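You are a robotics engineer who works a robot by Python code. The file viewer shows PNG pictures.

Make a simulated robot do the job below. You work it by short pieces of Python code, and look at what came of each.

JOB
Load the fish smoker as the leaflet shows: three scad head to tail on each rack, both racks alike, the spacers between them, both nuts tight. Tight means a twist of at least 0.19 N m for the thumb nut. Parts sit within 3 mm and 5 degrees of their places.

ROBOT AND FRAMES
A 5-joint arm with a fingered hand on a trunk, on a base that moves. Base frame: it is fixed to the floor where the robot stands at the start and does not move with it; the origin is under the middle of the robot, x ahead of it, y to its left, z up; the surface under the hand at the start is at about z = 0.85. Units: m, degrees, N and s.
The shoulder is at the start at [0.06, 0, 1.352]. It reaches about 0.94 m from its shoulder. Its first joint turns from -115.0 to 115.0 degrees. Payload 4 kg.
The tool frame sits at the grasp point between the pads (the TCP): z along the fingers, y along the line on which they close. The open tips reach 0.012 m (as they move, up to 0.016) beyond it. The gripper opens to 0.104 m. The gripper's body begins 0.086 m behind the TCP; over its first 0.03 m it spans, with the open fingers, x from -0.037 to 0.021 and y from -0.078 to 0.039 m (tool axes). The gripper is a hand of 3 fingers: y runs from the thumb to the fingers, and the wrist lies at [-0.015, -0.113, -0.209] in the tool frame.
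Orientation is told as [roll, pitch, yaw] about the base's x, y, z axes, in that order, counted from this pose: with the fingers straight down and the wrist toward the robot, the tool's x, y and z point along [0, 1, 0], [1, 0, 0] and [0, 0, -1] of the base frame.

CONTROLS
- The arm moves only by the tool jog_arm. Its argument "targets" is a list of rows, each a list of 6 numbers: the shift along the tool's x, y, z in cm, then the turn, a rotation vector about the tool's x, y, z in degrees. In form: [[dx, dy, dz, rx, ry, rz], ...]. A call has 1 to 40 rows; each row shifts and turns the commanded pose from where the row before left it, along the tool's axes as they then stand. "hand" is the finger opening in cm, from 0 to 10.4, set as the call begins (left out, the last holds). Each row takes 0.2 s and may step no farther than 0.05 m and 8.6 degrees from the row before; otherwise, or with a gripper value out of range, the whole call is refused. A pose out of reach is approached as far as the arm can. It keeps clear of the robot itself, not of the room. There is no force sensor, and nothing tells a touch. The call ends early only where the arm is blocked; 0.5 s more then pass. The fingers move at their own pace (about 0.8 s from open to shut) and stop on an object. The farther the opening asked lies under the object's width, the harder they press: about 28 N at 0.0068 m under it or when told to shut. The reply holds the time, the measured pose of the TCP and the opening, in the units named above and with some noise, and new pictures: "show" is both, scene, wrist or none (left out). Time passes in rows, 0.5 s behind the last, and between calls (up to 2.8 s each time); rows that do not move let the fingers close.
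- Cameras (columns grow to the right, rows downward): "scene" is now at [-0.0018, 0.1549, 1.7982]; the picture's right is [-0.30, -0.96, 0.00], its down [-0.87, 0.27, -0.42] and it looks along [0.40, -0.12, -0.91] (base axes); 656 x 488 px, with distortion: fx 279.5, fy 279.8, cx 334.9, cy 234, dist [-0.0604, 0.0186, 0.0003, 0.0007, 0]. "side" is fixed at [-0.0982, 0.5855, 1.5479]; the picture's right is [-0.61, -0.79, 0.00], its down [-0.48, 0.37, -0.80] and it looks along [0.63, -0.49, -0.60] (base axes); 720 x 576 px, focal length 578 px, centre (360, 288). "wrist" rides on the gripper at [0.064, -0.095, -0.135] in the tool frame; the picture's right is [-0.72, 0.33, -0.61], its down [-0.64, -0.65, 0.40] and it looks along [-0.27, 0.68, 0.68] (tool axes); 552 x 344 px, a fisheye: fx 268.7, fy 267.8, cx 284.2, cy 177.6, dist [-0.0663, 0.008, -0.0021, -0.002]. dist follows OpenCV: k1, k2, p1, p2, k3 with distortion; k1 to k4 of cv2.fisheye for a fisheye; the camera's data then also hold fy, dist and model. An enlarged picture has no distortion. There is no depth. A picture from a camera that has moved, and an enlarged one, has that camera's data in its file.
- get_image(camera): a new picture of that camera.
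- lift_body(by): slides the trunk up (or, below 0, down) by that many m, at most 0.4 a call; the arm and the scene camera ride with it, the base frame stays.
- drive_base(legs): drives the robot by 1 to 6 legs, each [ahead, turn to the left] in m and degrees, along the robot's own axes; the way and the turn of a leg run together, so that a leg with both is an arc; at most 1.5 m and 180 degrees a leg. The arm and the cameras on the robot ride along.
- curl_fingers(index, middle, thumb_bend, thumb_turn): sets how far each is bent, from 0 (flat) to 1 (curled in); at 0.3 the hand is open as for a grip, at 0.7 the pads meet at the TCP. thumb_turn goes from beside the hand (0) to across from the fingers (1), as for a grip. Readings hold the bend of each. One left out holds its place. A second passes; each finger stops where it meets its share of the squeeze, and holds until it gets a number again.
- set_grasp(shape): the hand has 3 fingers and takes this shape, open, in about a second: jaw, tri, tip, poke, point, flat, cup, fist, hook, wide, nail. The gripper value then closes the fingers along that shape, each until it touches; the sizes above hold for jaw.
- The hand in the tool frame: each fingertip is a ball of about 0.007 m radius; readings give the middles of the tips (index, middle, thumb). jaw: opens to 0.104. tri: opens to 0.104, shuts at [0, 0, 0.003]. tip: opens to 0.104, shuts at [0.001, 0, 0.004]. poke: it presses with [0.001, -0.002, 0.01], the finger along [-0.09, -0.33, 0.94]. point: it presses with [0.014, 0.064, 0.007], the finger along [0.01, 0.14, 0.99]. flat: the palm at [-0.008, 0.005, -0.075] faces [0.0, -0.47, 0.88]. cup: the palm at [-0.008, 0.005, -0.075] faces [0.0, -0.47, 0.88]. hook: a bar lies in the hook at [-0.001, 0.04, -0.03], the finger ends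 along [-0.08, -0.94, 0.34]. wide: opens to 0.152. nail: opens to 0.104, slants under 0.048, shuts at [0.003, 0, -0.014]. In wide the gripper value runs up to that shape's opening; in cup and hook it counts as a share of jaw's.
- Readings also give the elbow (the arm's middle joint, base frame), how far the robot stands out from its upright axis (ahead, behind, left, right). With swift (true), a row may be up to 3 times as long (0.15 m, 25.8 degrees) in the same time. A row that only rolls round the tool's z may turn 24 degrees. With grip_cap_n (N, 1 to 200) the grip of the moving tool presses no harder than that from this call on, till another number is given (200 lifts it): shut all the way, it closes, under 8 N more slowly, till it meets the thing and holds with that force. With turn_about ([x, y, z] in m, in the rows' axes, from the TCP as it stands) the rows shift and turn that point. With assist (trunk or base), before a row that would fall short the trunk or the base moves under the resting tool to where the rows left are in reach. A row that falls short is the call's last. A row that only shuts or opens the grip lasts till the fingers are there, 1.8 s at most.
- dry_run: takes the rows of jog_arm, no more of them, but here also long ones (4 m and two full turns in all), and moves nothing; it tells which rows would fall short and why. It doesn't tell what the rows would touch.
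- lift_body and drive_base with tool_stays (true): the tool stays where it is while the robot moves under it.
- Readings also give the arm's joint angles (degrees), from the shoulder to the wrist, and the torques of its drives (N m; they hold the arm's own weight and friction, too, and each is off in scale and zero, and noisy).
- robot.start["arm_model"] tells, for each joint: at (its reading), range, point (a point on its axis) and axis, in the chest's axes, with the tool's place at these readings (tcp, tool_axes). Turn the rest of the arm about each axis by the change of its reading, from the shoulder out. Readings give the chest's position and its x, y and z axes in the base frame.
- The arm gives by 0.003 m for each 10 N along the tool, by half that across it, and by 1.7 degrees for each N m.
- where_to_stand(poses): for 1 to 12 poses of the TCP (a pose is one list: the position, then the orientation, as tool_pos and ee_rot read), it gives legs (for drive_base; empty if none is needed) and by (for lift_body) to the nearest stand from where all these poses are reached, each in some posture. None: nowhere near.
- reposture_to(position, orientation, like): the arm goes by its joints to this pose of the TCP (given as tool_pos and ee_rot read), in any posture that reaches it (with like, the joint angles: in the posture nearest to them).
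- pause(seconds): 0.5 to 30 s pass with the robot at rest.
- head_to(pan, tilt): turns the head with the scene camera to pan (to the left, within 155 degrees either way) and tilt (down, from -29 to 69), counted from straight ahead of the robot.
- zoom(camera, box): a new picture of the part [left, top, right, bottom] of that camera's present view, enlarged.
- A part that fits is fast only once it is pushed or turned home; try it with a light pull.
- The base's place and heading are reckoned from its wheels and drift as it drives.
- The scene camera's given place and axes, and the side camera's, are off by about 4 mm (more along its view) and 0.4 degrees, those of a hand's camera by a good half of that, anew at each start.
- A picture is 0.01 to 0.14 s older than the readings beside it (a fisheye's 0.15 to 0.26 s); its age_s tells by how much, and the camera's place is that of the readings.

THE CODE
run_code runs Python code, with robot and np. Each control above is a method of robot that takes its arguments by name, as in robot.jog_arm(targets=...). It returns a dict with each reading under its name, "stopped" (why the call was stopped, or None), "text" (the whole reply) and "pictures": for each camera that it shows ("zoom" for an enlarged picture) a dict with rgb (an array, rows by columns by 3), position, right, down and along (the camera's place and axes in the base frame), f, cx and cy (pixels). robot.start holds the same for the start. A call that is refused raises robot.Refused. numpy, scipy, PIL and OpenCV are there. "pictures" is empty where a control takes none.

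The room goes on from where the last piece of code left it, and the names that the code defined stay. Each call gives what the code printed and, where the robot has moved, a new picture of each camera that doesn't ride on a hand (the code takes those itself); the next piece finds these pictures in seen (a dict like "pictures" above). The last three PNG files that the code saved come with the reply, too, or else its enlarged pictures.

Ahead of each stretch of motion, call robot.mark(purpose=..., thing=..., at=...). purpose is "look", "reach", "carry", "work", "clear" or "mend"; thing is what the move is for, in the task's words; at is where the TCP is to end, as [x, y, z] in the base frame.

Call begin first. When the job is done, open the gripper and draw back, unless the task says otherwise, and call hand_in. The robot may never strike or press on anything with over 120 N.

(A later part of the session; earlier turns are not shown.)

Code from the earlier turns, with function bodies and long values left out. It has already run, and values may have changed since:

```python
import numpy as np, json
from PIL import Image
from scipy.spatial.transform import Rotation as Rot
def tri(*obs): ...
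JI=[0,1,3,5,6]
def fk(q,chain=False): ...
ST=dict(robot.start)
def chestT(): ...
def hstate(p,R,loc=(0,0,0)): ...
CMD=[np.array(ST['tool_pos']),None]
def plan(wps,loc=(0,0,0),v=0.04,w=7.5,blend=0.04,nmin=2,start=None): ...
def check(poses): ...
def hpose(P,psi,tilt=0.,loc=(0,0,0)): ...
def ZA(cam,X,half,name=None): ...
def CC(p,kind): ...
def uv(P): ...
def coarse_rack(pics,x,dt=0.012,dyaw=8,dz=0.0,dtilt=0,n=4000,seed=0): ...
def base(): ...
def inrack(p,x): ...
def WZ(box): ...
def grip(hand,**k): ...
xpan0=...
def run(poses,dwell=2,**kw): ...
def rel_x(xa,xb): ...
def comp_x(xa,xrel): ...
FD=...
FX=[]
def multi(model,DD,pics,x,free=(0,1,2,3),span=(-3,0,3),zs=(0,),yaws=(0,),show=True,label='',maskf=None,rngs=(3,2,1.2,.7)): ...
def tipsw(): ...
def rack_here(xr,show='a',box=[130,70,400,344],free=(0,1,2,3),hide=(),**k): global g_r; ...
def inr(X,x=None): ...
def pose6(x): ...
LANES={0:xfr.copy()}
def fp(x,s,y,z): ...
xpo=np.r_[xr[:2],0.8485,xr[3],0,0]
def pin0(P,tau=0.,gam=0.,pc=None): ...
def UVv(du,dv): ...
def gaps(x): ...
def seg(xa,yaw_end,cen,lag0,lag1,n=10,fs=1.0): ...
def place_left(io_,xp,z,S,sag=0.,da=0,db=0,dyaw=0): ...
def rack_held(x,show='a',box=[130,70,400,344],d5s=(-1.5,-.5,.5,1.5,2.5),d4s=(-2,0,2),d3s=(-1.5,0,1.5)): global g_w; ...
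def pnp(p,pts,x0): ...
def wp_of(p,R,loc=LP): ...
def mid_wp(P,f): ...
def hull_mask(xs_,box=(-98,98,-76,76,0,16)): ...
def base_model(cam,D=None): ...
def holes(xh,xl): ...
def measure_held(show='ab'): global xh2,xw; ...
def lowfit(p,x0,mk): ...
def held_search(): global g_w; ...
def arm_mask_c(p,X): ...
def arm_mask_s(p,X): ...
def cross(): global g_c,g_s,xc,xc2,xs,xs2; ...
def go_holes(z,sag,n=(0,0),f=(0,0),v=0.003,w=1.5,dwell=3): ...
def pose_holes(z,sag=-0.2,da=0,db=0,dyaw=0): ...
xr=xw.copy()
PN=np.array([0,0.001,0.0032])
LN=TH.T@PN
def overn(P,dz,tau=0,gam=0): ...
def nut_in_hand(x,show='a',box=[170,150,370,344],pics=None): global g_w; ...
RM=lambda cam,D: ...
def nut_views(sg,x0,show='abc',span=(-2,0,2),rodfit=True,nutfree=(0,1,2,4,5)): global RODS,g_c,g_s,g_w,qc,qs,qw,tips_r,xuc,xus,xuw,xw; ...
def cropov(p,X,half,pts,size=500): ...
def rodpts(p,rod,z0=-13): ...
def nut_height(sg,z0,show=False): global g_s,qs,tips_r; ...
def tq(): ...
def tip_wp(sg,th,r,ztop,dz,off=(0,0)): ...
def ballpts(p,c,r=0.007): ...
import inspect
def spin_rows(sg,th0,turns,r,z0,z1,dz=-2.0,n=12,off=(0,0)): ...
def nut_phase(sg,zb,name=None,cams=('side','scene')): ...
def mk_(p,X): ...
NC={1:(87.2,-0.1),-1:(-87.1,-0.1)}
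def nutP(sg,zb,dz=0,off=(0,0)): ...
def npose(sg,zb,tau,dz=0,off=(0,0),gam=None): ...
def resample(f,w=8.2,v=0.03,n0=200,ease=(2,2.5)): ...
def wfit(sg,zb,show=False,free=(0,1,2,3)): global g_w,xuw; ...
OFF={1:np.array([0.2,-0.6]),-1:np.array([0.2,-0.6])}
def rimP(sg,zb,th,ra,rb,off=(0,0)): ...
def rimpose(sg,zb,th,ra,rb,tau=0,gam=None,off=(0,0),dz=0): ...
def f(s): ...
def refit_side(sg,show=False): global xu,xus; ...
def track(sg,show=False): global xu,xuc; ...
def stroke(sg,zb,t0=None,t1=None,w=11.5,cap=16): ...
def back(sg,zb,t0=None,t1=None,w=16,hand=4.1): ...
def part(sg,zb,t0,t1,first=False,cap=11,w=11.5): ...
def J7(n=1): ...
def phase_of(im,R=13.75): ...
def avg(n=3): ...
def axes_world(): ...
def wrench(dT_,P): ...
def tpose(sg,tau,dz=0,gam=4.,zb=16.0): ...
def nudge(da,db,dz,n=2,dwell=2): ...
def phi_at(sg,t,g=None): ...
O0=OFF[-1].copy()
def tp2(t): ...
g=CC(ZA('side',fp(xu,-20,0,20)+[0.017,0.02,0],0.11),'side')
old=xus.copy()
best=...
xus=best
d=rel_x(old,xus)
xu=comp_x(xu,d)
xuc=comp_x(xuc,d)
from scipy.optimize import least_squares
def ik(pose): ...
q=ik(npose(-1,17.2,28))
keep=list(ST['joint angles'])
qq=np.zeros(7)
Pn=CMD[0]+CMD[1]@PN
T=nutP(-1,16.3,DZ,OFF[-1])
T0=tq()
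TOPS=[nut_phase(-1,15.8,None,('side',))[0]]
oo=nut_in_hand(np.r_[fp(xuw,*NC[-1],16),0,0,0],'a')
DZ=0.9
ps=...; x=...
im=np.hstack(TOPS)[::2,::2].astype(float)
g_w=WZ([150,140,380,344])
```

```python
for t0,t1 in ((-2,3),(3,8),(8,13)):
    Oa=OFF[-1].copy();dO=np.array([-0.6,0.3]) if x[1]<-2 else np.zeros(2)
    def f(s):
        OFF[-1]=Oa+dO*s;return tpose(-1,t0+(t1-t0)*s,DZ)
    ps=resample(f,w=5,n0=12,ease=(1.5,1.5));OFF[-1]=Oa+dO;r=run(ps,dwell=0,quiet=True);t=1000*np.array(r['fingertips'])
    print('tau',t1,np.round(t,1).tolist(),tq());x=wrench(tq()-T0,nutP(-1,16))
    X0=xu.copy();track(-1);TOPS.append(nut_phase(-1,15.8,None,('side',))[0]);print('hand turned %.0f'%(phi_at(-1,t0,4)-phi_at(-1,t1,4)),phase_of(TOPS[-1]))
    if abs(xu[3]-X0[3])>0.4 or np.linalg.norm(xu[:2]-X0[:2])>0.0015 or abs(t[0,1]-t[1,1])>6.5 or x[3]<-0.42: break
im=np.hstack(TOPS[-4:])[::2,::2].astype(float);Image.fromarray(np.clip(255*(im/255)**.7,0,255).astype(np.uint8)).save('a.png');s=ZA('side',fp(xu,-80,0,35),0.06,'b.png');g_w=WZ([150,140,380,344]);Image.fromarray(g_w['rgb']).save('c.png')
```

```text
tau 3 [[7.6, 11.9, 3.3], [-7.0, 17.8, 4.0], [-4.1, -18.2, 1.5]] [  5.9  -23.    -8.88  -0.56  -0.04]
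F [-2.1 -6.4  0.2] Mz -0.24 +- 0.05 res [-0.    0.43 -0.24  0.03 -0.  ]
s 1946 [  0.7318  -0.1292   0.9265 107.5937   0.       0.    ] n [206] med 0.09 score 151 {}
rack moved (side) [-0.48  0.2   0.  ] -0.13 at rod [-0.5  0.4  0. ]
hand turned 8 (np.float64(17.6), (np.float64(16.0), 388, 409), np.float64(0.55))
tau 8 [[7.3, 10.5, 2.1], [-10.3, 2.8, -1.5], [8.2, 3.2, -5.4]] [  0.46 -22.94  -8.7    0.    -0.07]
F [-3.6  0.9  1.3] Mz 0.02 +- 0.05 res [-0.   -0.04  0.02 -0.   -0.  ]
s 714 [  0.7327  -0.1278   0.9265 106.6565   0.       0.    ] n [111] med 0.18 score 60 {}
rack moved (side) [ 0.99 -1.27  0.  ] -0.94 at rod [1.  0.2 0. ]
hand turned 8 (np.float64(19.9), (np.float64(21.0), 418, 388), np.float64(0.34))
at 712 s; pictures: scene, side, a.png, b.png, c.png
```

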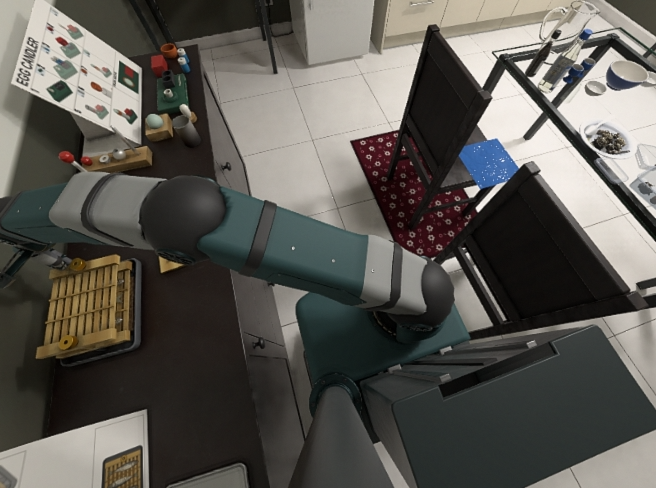

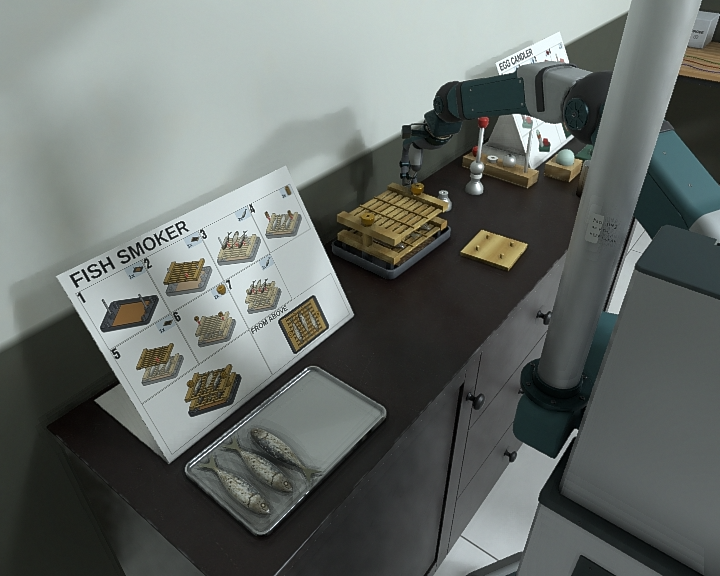

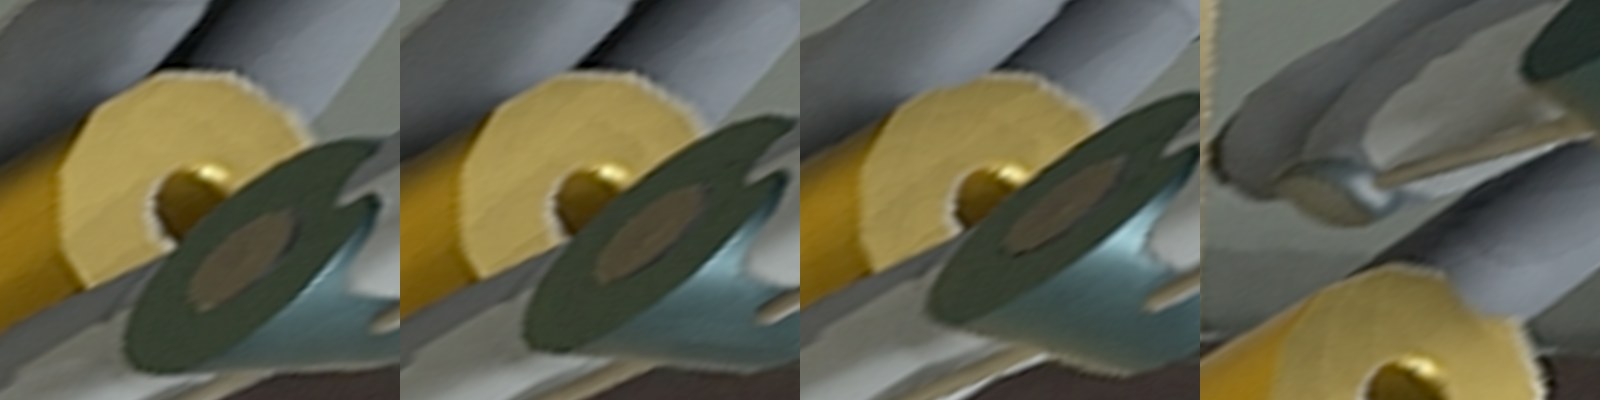

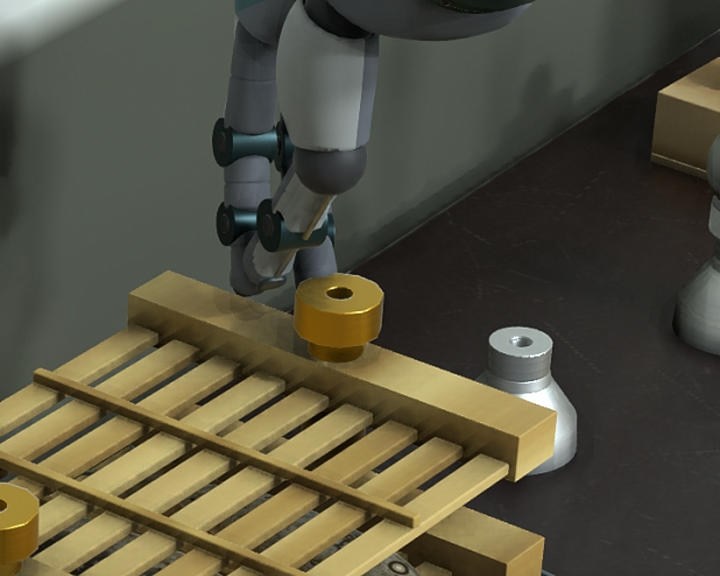

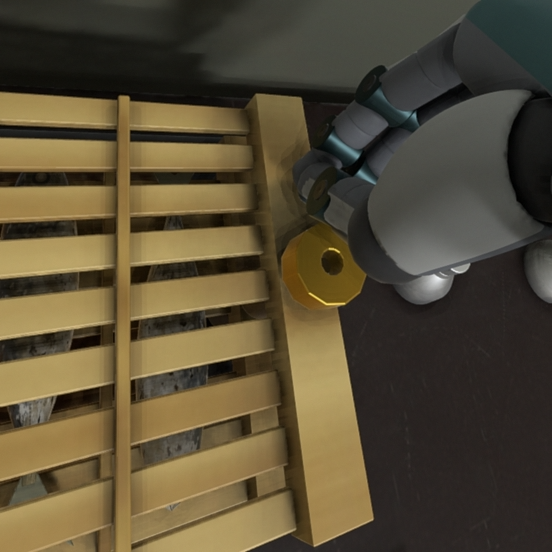

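```python
robot.mark(purpose='mend',thing='right thumb nut (lift clear after the grip slipped)',at=[float(v) for v in CMD[0]+[0,0,0.025]])
P0,psi,tilt,_=hstate(*CMD,LN)
ps=plan([(P0+[0.003,0.001,0.025],psi,tilt)],LN,v=0.012);check(ps);r=run(ps,dwell=2)
g=CC(ZA('side',fp(xu,-10,0,0)+[0.017,0.02,0],0.12),'side');Image.fromarray(g['rgb']).save('b.png');old=xus.copy()
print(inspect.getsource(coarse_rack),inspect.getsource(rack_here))
```

```text
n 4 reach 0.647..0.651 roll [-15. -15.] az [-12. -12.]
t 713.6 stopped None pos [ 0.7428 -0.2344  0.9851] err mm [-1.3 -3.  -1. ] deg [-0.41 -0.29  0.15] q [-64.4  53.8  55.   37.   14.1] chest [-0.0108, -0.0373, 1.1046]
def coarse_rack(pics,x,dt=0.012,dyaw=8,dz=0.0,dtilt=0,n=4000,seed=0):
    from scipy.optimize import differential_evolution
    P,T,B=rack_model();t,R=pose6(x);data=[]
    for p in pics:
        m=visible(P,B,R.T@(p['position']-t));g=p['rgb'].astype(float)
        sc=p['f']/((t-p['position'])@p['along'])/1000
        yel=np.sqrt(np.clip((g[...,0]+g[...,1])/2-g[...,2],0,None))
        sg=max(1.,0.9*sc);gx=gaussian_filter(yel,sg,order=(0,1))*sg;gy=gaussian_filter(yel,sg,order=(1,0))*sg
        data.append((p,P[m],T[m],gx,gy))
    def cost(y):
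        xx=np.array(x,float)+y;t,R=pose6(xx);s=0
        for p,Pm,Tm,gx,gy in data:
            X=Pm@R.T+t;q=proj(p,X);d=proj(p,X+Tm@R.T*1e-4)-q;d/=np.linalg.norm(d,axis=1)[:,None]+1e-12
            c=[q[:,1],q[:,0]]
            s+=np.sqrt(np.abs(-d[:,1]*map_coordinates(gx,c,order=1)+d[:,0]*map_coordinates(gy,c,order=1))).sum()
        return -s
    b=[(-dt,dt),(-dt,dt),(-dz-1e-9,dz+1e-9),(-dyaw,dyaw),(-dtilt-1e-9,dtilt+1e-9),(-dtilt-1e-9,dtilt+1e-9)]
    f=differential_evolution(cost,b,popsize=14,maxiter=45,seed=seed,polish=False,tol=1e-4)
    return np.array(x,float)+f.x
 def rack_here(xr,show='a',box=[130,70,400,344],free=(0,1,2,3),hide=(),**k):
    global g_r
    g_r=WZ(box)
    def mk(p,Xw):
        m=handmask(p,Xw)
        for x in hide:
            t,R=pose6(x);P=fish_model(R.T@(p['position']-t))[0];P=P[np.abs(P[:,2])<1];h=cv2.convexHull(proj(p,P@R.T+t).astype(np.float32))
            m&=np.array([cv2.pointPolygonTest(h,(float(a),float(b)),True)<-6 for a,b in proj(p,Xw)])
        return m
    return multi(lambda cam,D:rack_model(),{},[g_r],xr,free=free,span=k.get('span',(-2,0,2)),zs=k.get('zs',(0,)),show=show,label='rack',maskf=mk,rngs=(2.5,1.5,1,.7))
at 714 s; pictures: scene, side, b.png
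```

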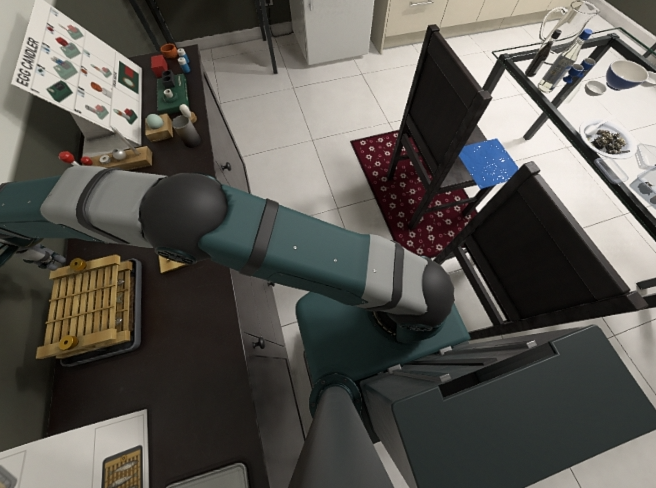

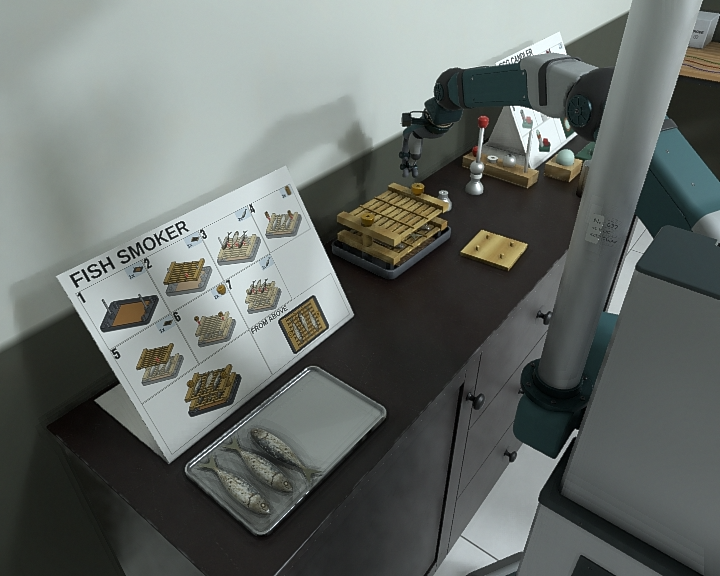

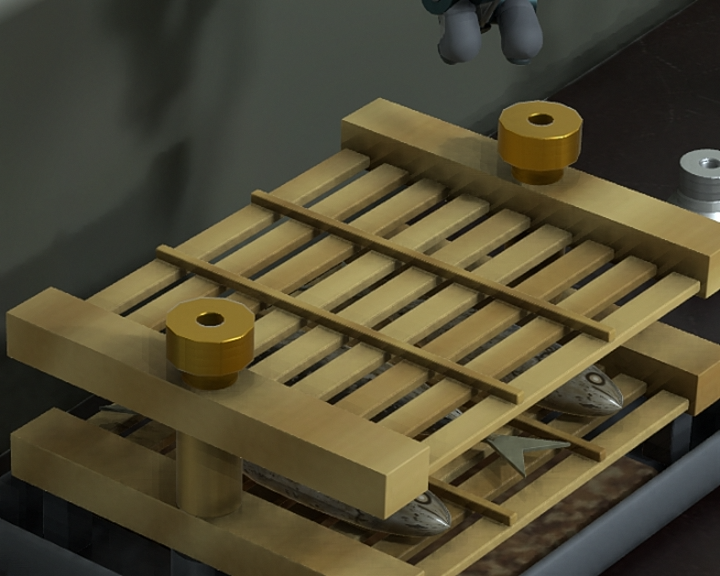

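```python
x1=coarse_rack([g],xus+np.r_[-0.01,-0.006,0,-4,0,0],dt=0.014,dyaw=6)
xus=multi(RM,{},[g],x1,free=(0,1,3),span=(-1,0,1),show='a',rngs=(2,1.2,.7),label='s')
d=rel_x(old,xus);xu=comp_x(xu,d);xuc=comp_x(xuc,d);print(xu,xus,'vs start',uv(xu))
g_c=CC(ZA('scene',fp(xu,0,30,-10),0.15),'scene')
xuc=multi(RM,{},[g_c],xuc,free=(0,1,3),span=(-3,0,3),show='b',rngs=(2,1.2,.7),label='c')
gf=CC(ZA('side',fp(xu,0,50,-35)+[0.017,0.02,0],0.07),'side');Image.fromarray(gf['rgb']).resize((1440,1152),Image.BICUBIC).save('c.png')
print(FD,LANES)
```

```text
s 2142 [  0.7193  -0.1326   0.9265 102.3841  -0.       0.    ] n [249] med 0.09 score 168 {}
[  0.7009  -0.155    0.9265 101.801    0.       0.    ] [  0.7193  -0.1326   0.9265 102.3841  -0.       0.    ] vs start [ 0.6398 -0.3255]
c 1748 [  0.7025  -0.1529   0.9257 101.5185   0.       0.    ] n [201] med 0.17 score 127 {}
{'k': 0.6, 'w2': 6.0, 'w3': 9.8, 'w4': 11.7, 'w5': 13.0, 'w6': 13.4, 'w7': 13.2, 'w8': 12.4, 'w9': 10.8, 'w10': 8.1, 'w11': 5.3, 'w12': 2.8, 'tx': 66.3, 'ty': 12.9, 'tn': 56.3, 'n0': -66.0} {0: array([-0.001 , -0.0005,  0.0142, 91.8859,  9.7385,  0.3813]), -50: array([ -0.0483,   0.0005,   0.014 , -92.437 ,  -2.5501,  -1.3279]), 50: array([  0.0509,  -0.0002,   0.0142, -88.6029,  -9.8637,  -0.599 ])}
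at 714 s; pictures: a.png, b.png, c.png
```

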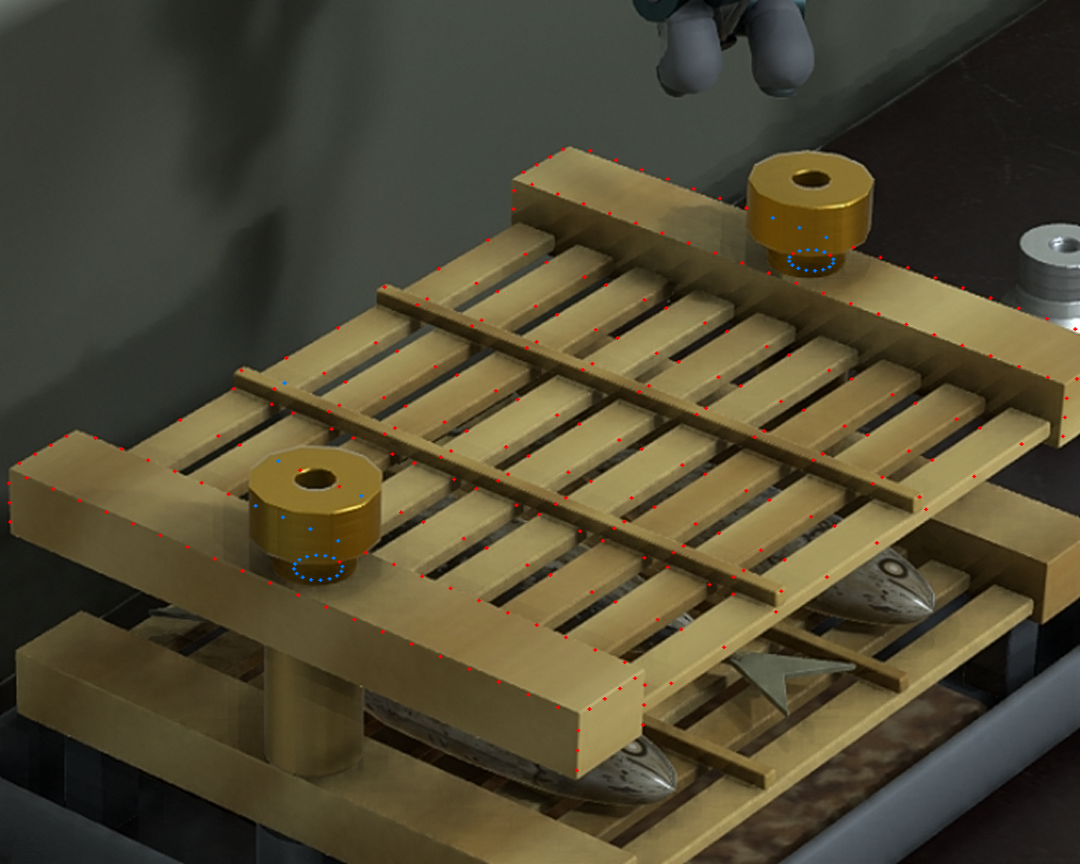

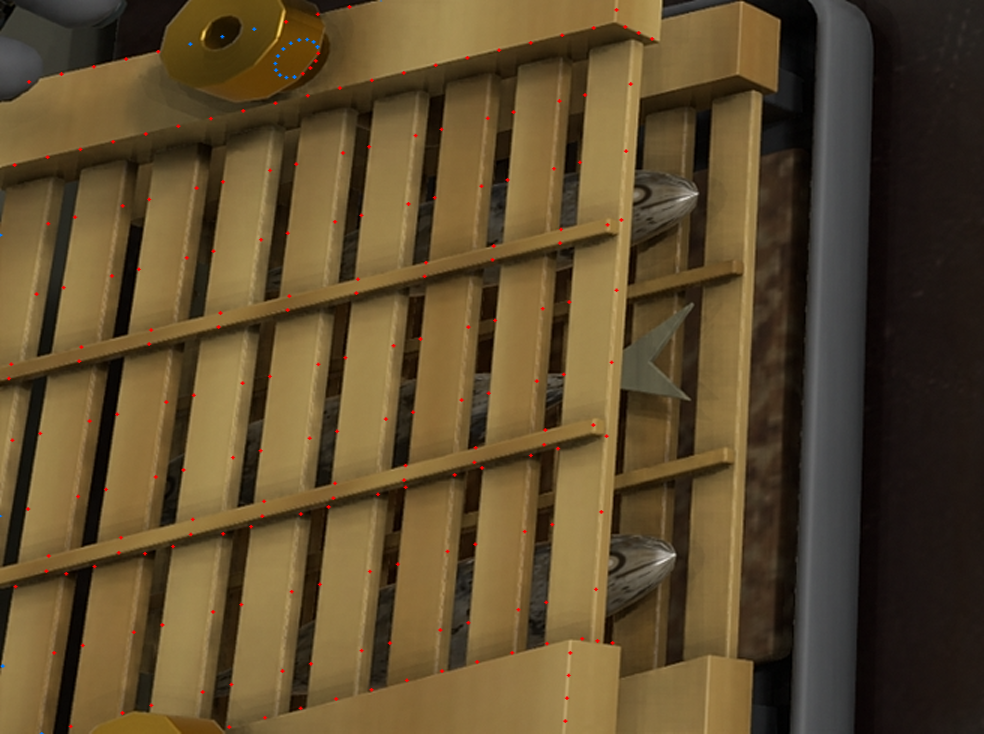

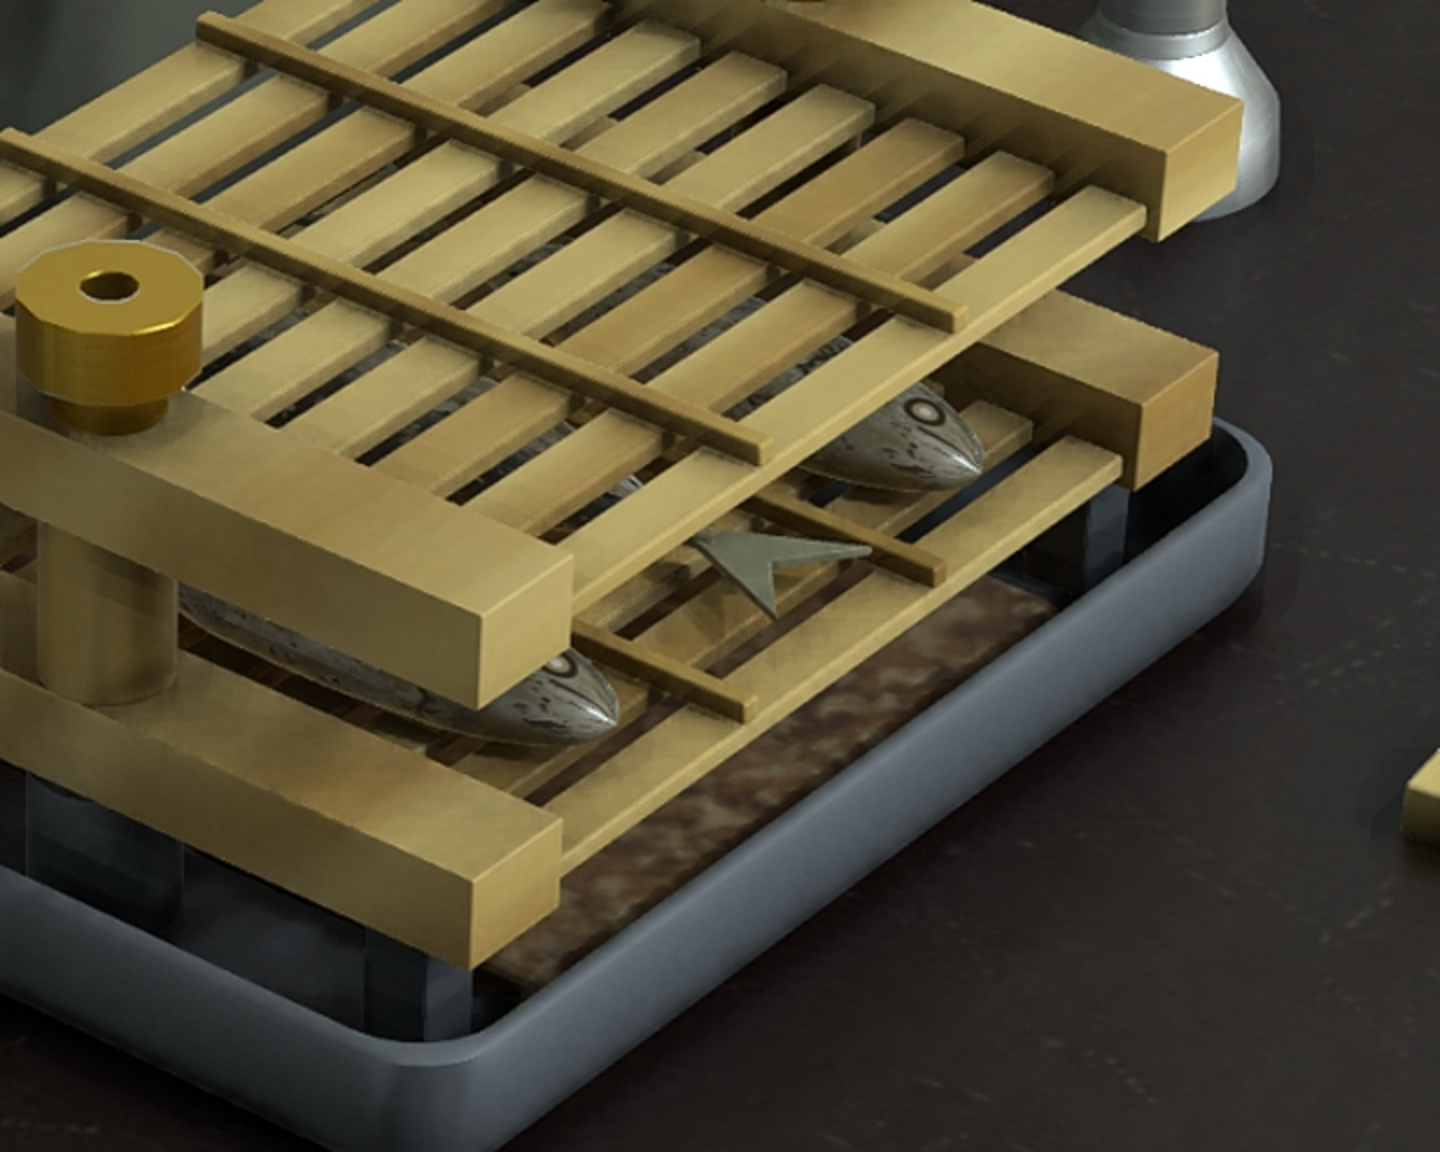

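```python
qs_,qc_=inrack(gf,xus),inrack(g_c,xuc)
PTS={'nose R':((983,472),(697,194)),'nose L':((618,723),(675,555)),'tail R':((872,550),(693,303)),'tail L':((776,617),(690,400)),'notch':((773,563),(650,362)),'div R':((939,567),(735,266)),'div L':((750,703),(726,455)),'udiv R':((959,311),(610,225)),'udiv L':((767,444),(597,426))}
for k,(a,b) in PTS.items():
    X,e=tri((qs_,(a[0]+.5)/2-.5,(a[1]+.5)/2-.5),(qc_,(b[0]+.5)/1.5-.5,(b[1]+.5)/1.5-.5));print(k,np.round(1000*X+[0,0,46.8*(k[0]!='u')],1),round(e*1000,1))
for k,x in LANES.items(): print(k,'nose',np.round(1000*fp(x,-66,0,0),1),'notch',np.round(1000*fp(x,56.3,0,0),1),'tips',np.round(1000*fp(x,66.3,12.9,0),1),np.round(1000*fp(x,66.3,-12.9,0),1))
```

```text
nose R [-46.4  65.4  15.5] 0.1
nose L [48.5 65.6 16.4] 0.0
tail R [-16.5  65.7  15.5] 0.1
tail L [ 9.6 66.6 16.3] 0.3
notch [-3.3 56.4 15.9] 0.0
div R [-26.   72.1  10.3] 0.2
div L [24.4 72.7 10.9] 0.1
udiv R [-24.7  73.1   9.6] 0.4
udiv L [25.8 73.9 10.2] 0.3
0 nose [  1.2 -66.4  14.7] notch [-2.9 55.8 13.9] tips [-15.9  65.4  16. ] [ 9.5 66.2 11.6]
-50 nose [-45.6  66.5  12.5] notch [-50.7 -55.7  15.3] tips [-38.3 -66.2  14.9] [-64.  -65.1  16.1]
50 nose [49.3 65.8 13.5] notch [ 52.4 -56.5  14.8] tips [ 65.3 -66.2  12.7] [ 39.9 -66.7  17.1]
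at 714 s; pictures: none, as the robot has not moved
```

```python
z=nut_height(-1,15);NC[-1]=(-87.1,-0.9)
OFF[-1]=O0+np.array([0.5,-0.2]);DZ=1.2
robot.mark(purpose='reach',thing='right thumb nut',at=[float(v) for v in nutP(-1,16)])
Pn=CMD[0]+CMD[1]@PN;T=nutP(-1,16.3,DZ,OFF[-1])
def f(s):
    P=np.r_[Pn[:2]+(T-Pn)[:2]*min(1,s*1.7),Pn[2]+(T[2]-Pn[2])*max(0,(s-.4)/.6)];return hpose(*pin0(P,8-23*s,4,pc=PN)[0],LN)
ps=resample(f,n0=40,v=0.008,w=8.2);check(ps)
r=run(ps,dwell=2,hand=4.0);T0=tq()
wfit(-1,16);print(inr(tipsw(),xuw));TOPS=[nut_phase(-1,15.8,None,('side',))[0]];print(phase_of(TOPS[-1]))
oo=nut_in_hand(np.r_[fp(xuw,*NC[-1],16),0,0,0],'a');print('head mid in tool',np.round(1000*(fp(oo,0,0,14.2)-CMD[0])@CMD[1],1),'by rack',np.round(1000*(fp(xuw,*NC[-1],30)-CMD[0])@CMD[1],1))
```

```text
nut bottom over rack top -0.5 mm, b -1.3, score 62
n 7 reach 0.629..0.654 roll [-11.  26.] az [-12. -11.]
t 715.6 stopped None pos [ 0.7193 -0.2405  0.9596] err mm [-1.2 -2.9 -1.8] deg [-0.2  -0.03  0.22] q [-65.6  50.8  64.5  29.  -26.6] chest [-0.0109, -0.0373, 1.1046]
w 1028 [  0.7032  -0.1532   0.9281 101.24     0.       0.    ] n [99] med 0.07 score 78 {}
tips [[-79.7, -27.6, 25.6], [-86.6, 28.3, 32.4]] mid-nut [ 3.9  1.2 -1.2]
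[[-79.7 -27.6  25.6]
 [-95.9 -27.1  29.2]
 [-86.6  28.3  32.4]]
(np.float64(23.7), (np.float64(23.0), 388, 412), np.float64(0.52))
nut 667 [ 0.7207 -0.238   0.9444  0.      0.6778 -0.1495] n [54] med 0.08 score 45 {}
bottom in tool [ 4.   1.3 16.4] top [-1.5 -0.2 -3. ]
head mid in tool [0.1 0.2 2.8] by rack [-0.1  0.6  3.3]
at 716 s; pictures: scene, side, a.png
```

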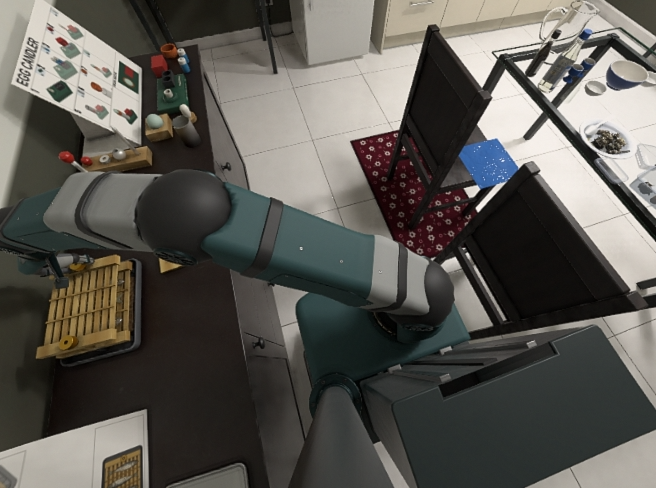

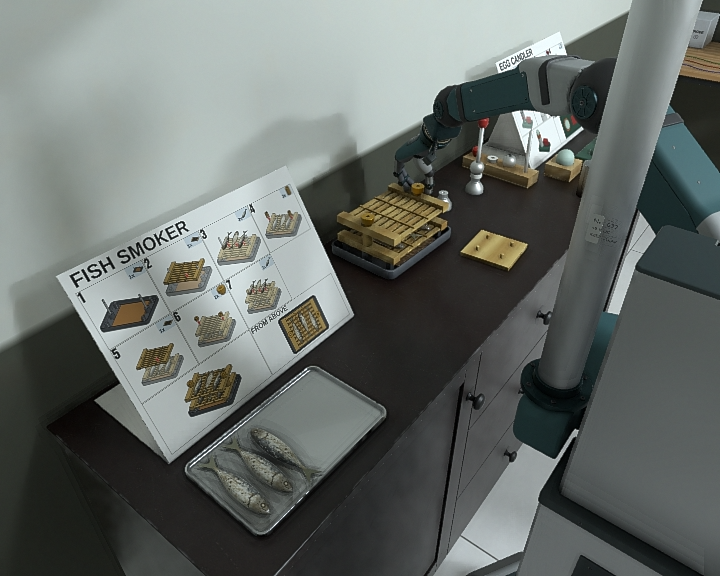

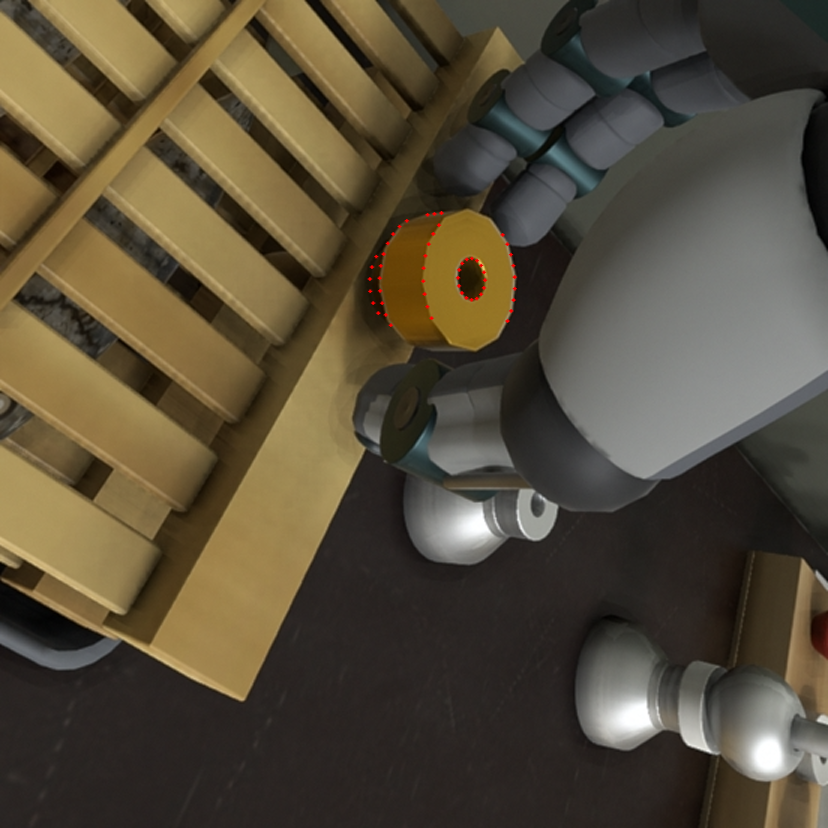

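```python
robot.mark(purpose='work',thing='right thumb nut (tighten)',at=[float(v) for v in nutP(-1,16)])
r=grip(1.7,grip_cap_n=200);x=wrench(tq()-T0,nutP(-1,16))
for t0,t1 in ((-15,-7),(-7,-1),(-1,4),(4,9),(9,14)):
    ex=CMD[1][:,0].copy();ex[2]=0;Fl=x[:3]@ex;dO=(pose6(xu)[1].T@ex)[:2]*np.clip(0.3*Fl,-1.2,1.2)*(abs(Fl)>1);Oa=OFF[-1].copy()
    def f(s):
        OFF[-1]=Oa+dO*s;return tpose(-1,t0+(t1-t0)*s,DZ)
    ps=resample(f,w=6,n0=12,ease=(1.3,1.3));OFF[-1]=Oa+dO;r=run(ps,dwell=0,quiet=True);t=1000*np.array(r['fingertips'])
    print('tau',t1,'Fl %.1f'%Fl,np.round(t,1).tolist(),tq());x=wrench(tq()-T0,nutP(-1,16))
    X0=xu.copy();track(-1);TOPS.append(nut_phase(-1,15.8,None,('side',))[0]);print('hand turned %.0f'%(phi_at(-1,t0,4)-phi_at(-1,t1,4)),phase_of(TOPS[-1]))
    if abs(xu[3]-X0[3])>0.3 or np.linalg.norm(xu[:2]-X0[:2])>0.001 or abs(t[0,1]-t[1,1])>4 or x[3]<-0.38 or np.hypot(*x[:2])>5.3: break
TL=tq();g_w=WZ([150,140,380,344]);Image.fromarray(g_w['rgb']).save('c.png')
im=np.hstack(TOPS)[::2,::2].astype(float);Image.fromarray(np.clip(255*(im/255)**.7,0,255).astype(np.uint8)).save('a.png')
```

```text
t 717.1 width 0.021 tips [[8.9, 16.7, 3.5], [-8.7, 16.5, 3.6], [0.3, -18.0, 2.9]] pos [0.7192, -0.2403, 0.9592] [  0.77 -22.89 -10.03  -1.11  -0.07]
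F [ 1.4 -0.3  1. ] Mz 0.07 +- 0.05 res [ 0.   -0.03  0.02 -0.    0.  ]
tau -7 Fl -0.6 [[10.0, 15.5, 3.4], [-9.2, 16.6, 3.8], [-1.6, -17.9, 1.9]] [  1.27 -24.    -9.97  -1.37  -0.04]
F [ 2.  -1.1  1.3] Mz 0.03 +- 0.05 res [-0.    0.74 -0.42  0.06 -0.  ]
s 1877 [  0.7193  -0.1325   0.9265 102.4241  -0.       0.    ] n [205] med 0.11 score 145 {}
rack moved (side) [ 0.12 -0.07  0.  ] 0.04 at rod [ 0.1 -0.1  0. ]
hand turned 11 (np.float64(19.7), (np.float64(21.0), 388, 409), np.float64(1.0))
tau -1 Fl -1.0 [[9.5, 17.0, 3.7], [-9.2, 16.6, 3.8], [-2.5, -17.9, 3.1]] [ -0.21 -21.92  -8.56  -0.51   0.06]
F [-0.5  1.6 -0.2] Mz -0.04 +- 0.05 res [ 0.    0.26 -0.15  0.02  0.  ]
s 1880 [  0.7193  -0.1324   0.9265 102.4277  -0.       0.    ] n [204] med 0.10 score 148 {}
rack moved (side) [0.06 0.   0.  ] 0.0 at rod [0.1 0.  0. ]
hand turned 9 (np.float64(18.9), (np.float64(21.0), 388, 409), np.float64(1.02))
tau 4 Fl 1.4 [[9.5, 17.0, 3.7], [-9.2, 16.6, 3.8], [2.6, -17.8, 2.7]] [  0.6  -23.18  -9.34  -0.85   0.04]
F [0.1 0.3 1.1] Mz -0.03 +- 0.05 res [ 0.    0.41 -0.24  0.03  0.  ]
s 1895 [  0.7193  -0.1324   0.9265 102.4261  -0.       0.    ] n [203] med 0.10 score 147 {}
rack moved (side) [ 0.01 -0.01  0.  ] -0.0 at rod [0. 0. 0.]
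hand turned 8 (np.float64(24.7), (np.float64(24.0), 388, 406), np.float64(0.43))
tau 9 Fl 0.3 [[9.2, 16.1, 3.9], [-9.2, 16.6, 3.8], [1.0, -18.8, 3.1]] [  1.78 -21.8   -8.53  -1.02   0.01]
F [ 1.7 -1.6 -1.7] Mz -0.05 +- 0.05 res [-0.    0.8  -0.48  0.07 -0.  ]
s 1897 [  0.7193  -0.1324   0.9265 102.4326  -0.       0.    ] n [203] med 0.11 score 148 {}
rack moved (side) [0.04 0.   0.  ] 0.01 at rod [0. 0. 0.]
hand turned 7 (np.float64(26.8), (np.float64(1.0), 388, 409), np.float64(0.57))
tau 14 Fl -0.7 [[9.2, 16.1, 3.9], [-9.3, 18.2, 3.1], [-1.7, -17.9, 1.6]] [  3.66 -22.95  -9.74  -1.13   0.05]
F [ 0.6 -3.9  0.7] Mz -0.13 +- 0.05 res [-0.    0.28 -0.18  0.03 -0.  ]
s 1904 [  0.7193  -0.1324   0.9265 102.4339  -0.       0.    ] n [205] med 0.11 score 149 {}
rack moved (side) [-0.03 -0.   -0.  ] 0.0 at rod [ 0.  0. -0.]
hand turned 7 (np.float64(16.8), (np.float64(19.0), 388, 406), np.float64(0.19))
at 723 s; pictures: scene, side, c.png
```

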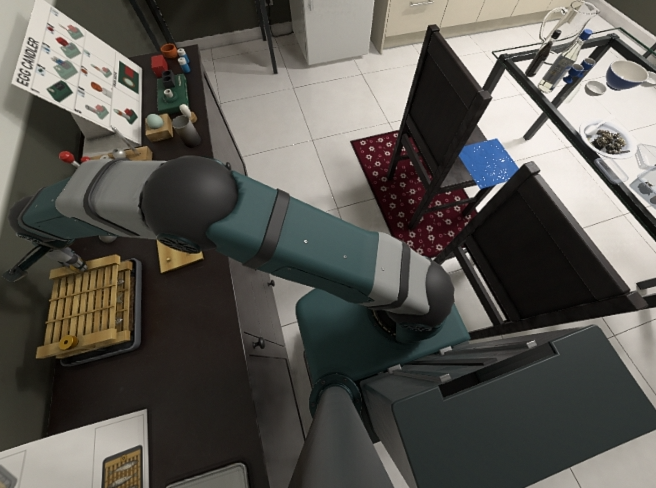

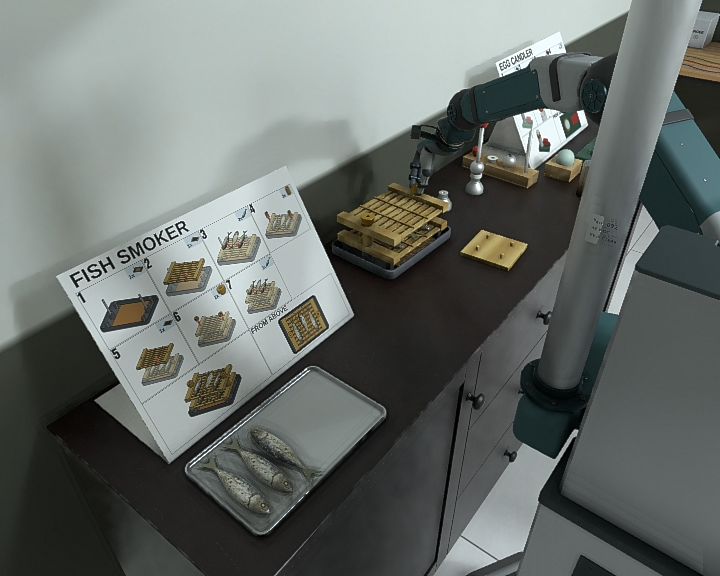

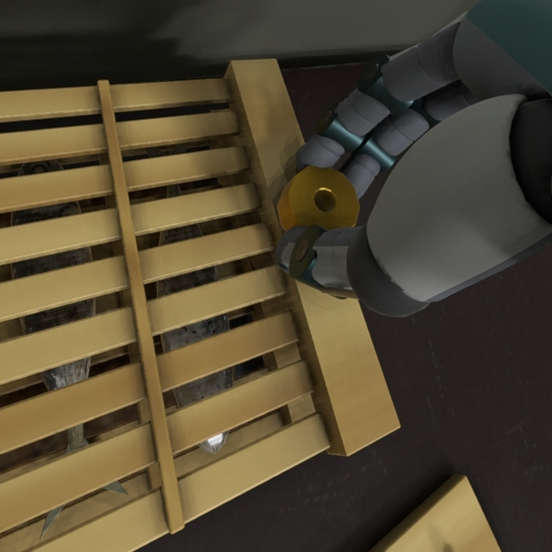

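```python
r=grip(4.0);TF=tq();wrench(TL-TF,nutP(-1,16))
OFF[-1]=O0+np.array([0.3,0.3]);DZ=1.8
ps=resample(lambda s:tpose(-1,14-29*s,DZ),w=8.2,n0=12);r=run(ps,dwell=1,quiet=True);T0=avg(2)
TOPS=[nut_phase(-1,15.8,None,('side',))[0]];print(phase_of(TOPS[-1]))
r=grip(1.1,grip_cap_n=200);x=wrench(tq()-T0,nutP(-1,16))
for t0,t1 in ((-15,-6),(-6,0),(0,5),(5,10),(10,15)):
    ex=CMD[1][:,0].copy();ex[2]=0;Fl=x[:3]@ex;dO=(pose6(xu)[1].T@ex)[:2]*np.clip(0.35*Fl,-1.5,1.5)*(abs(Fl)>1);Oa=OFF[-1].copy()
    def f(s):
        OFF[-1]=Oa+dO*s;return tpose(-1,t0+(t1-t0)*s,DZ)
    ps=resample(f,w=6,n0=12,ease=(1.3,1.3));OFF[-1]=Oa+dO;r=run(ps,dwell=0,quiet=True);t=1000*np.array(r['fingertips'])
    print('tau',t1,'Fl %.1f'%Fl,np.round(t,1).tolist(),tq());x=wrench(tq()-T0,nutP(-1,16))
    X0=xu.copy();track(-1);TOPS.append(nut_phase(-1,15.8,None,('side',))[0]);print('hand turned %.0f'%(phi_at(-1,t0,4)-phi_at(-1,t1,4)),phase_of(TOPS[-1]))
    if abs(xu[3]-X0[3])>0.3 or np.linalg.norm(xu[:2]-X0[:2])>0.001 or abs(t[0,1]-t[1,1])>4 or x[3]<-0.38 or np.hypot(*x[:2])>5.5: break
TL=tq();g_w=WZ([150,140,380,344]);Image.fromarray(g_w['rgb']).save('c.png')
r=grip(4.0);TF=avg(2);wrench(TL-TF,nutP(-1,16));TOPS.append(nut_phase(-1,15.8,None,('side',))[0]);print(phase_of(TOPS[-1]))
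im=np.hstack(TOPS)[::3,::3].astype(float);Image.fromarray(np.clip(255*(im/255)**.7,0,255).astype(np.uint8)).save('a.png')
```

```text
t 723.8 width 0.0407 tips [[9.5, 26.9, 4.9], [-8.8, 27.1, 3.2], [0.0, -29.6, 2.9]] pos [0.7188, -0.2407, 0.9611] [  0.68 -21.6   -8.73  -0.85  -0.07]
F [-0.6 -3.7  1.9] Mz -0.22 +- 0.05 res [ 0.   -0.08  0.05 -0.01  0.  ]
torques [  0.67 -21.92  -9.04  -0.78  -0.04] J7 [np.float64(-0.07), np.float64(-0.01)]
(np.float64(20.6), (np.float64(23.0), 388, 412), np.float64(1.17))
t 727.5 width 0.0203 tips [[10.0, 17.7, 3.8], [-9.8, 16.1, 3.3], [-0.3, -16.8, 2.8]] pos [0.7196, -0.2405, 0.9604] [  0.85 -22.31  -9.21  -0.59  -0.09]
F [-1.4 -0.   1.1] Mz 0.05 +- 0.05 res [ 0.   -0.22  0.13 -0.02  0.  ]
tau -6 Fl 0.2 [[10.7, 15.9, 3.4], [-9.4, 16.7, 3.9], [-3.0, -16.8, 1.8]] [  1.91 -24.19  -9.83  -1.21  -0.06]
F [ 0.4 -1.8  2. ] Mz -0.03 +- 0.05 res [-0.    0.65 -0.37  0.05 -0.  ]
s 1884 [  0.7193  -0.1324   0.9265 102.4185  -0.       0.    ] n [204] med 0.10 score 148 {}
rack moved (side) [-0.05  0.   -0.  ] -0.02 at rod [ 0.  0. -0.]
hand turned 13 (np.float64(19.6), (np.float64(20.0), 388, 409), np.float64(0.71))
tau 0 Fl -1.7 [[9.5, 16.6, 4.5], [-8.7, 15.6, 3.1], [-3.0, -16.8, 1.8]] [ -0.73 -23.83  -9.36  -0.88   0.15]
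F [-0.2  2.2  1.9] Mz -0.13 +- 0.05 res [ 0.    0.58 -0.33  0.05  0.  ]
s 1902 [  0.7193  -0.1324   0.9265 102.4219  -0.       0.    ] n [204] med 0.10 score 150 {}
rack moved (side) [ 0.05 -0.    0.  ] 0.0 at rod [0. 0. 0.]
hand turned 9 (np.float64(20.8), (np.float64(22.0), 388, 409), np.float64(0.79))
tau 5 Fl 2.1 [[9.5, 16.6, 4.5], [-10.3, 14.1, 3.2], [-3.8, -16.2, 1.8]] [ -2.28 -24.21 -10.72  -1.53   0.38]
F [3.2 3.8 2.4] Mz -0.24 +- 0.05 res [ 0.    0.21 -0.12  0.02  0.  ]
s 1899 [  0.72    -0.1313   0.9265 102.5827  -0.       0.    ] n [199] med 0.10 score 146 {}
rack moved (side) [ 0.93 -0.87  0.  ] 0.16 at rod [ 0.9 -1.1  0. ]
hand turned 8 (np.float64(18.2), (np.float64(15.0), 388, 409), np.float64(0.2))
t 732.3 width 0.0414 tips [[9.2, 26.8, 3.6], [-9.7, 27.0, 4.7], [0.2, -28.5, 2.1]] pos [0.7191, -0.2411, 0.9621] [  0.84 -21.96  -8.94  -0.73  -0.07]
torques [  0.79 -22.16  -8.93  -0.74  -0.06] J7 [np.float64(-0.07), np.float64(-0.06)]
F [3.5 4.  2.2] Mz -0.26 +- 0.05 res [-0.    0.05 -0.03  0.   -0.  ]
(np.float64(19.3), (np.float64(20.0), 388, 409), np.float64(1.23))
at 733 s; pictures: scene, side, c.png, a.png
```

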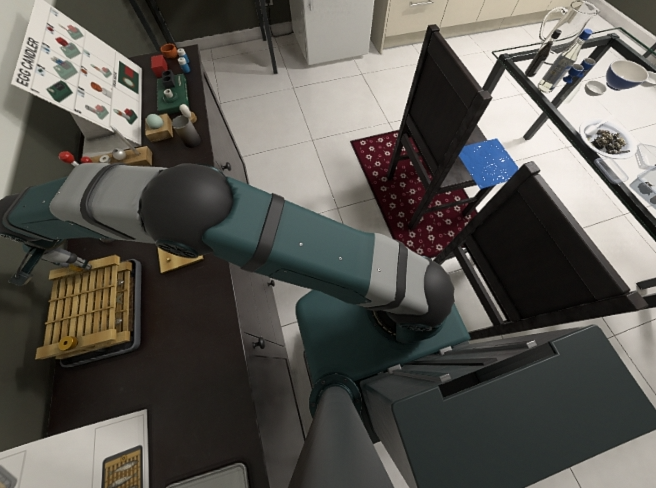

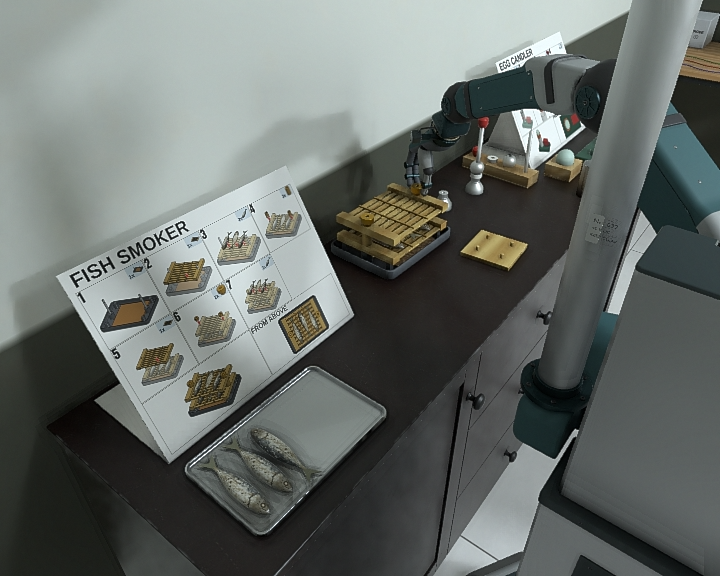

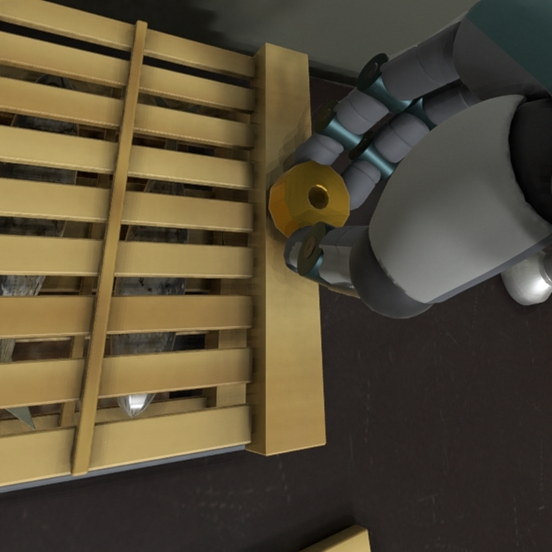

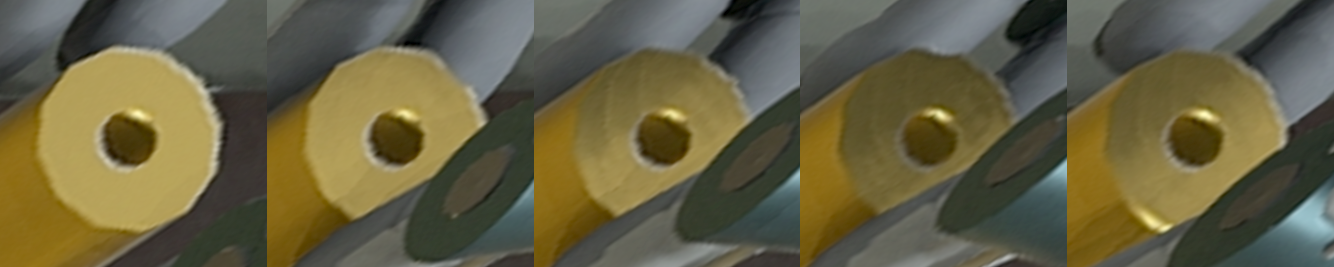

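```python
print([np.round(x,4) for x in FX],xr,xpo,xpan0,base())
```

```text
[array([ 0.3759,  0.4361,  0.8613, 13.1513,  0.    ,  0.    ]), array([ 0.3852,  0.3947,  0.862 , 13.4165,  0.    ,  0.    ]), array([  0.3838,   0.3576,   0.8614, 193.2499,   0.    ,   0.    ]), array([ 0.3924,  0.3201,  0.862 , 14.2176,  0.    ,  0.    ]), array([  0.418 ,   0.2751,   0.8616, 198.0425,   0.    ,   0.    ]), array([ 0.4236,  0.2306,  0.8623, 13.4807,  0.    ,  0.    ])] [  0.7097  -0.1599   0.8797 106.097   -0.      -0.    ] [  0.7143  -0.15     0.8485 106.575    0.       0.    ] [  0.7303  -0.1388   0.8485 106.1002   0.       0.    ] [ -0.019   -0.0356 -76.9   ]
at 733 s; pictures: none, as the robot has not moved
```

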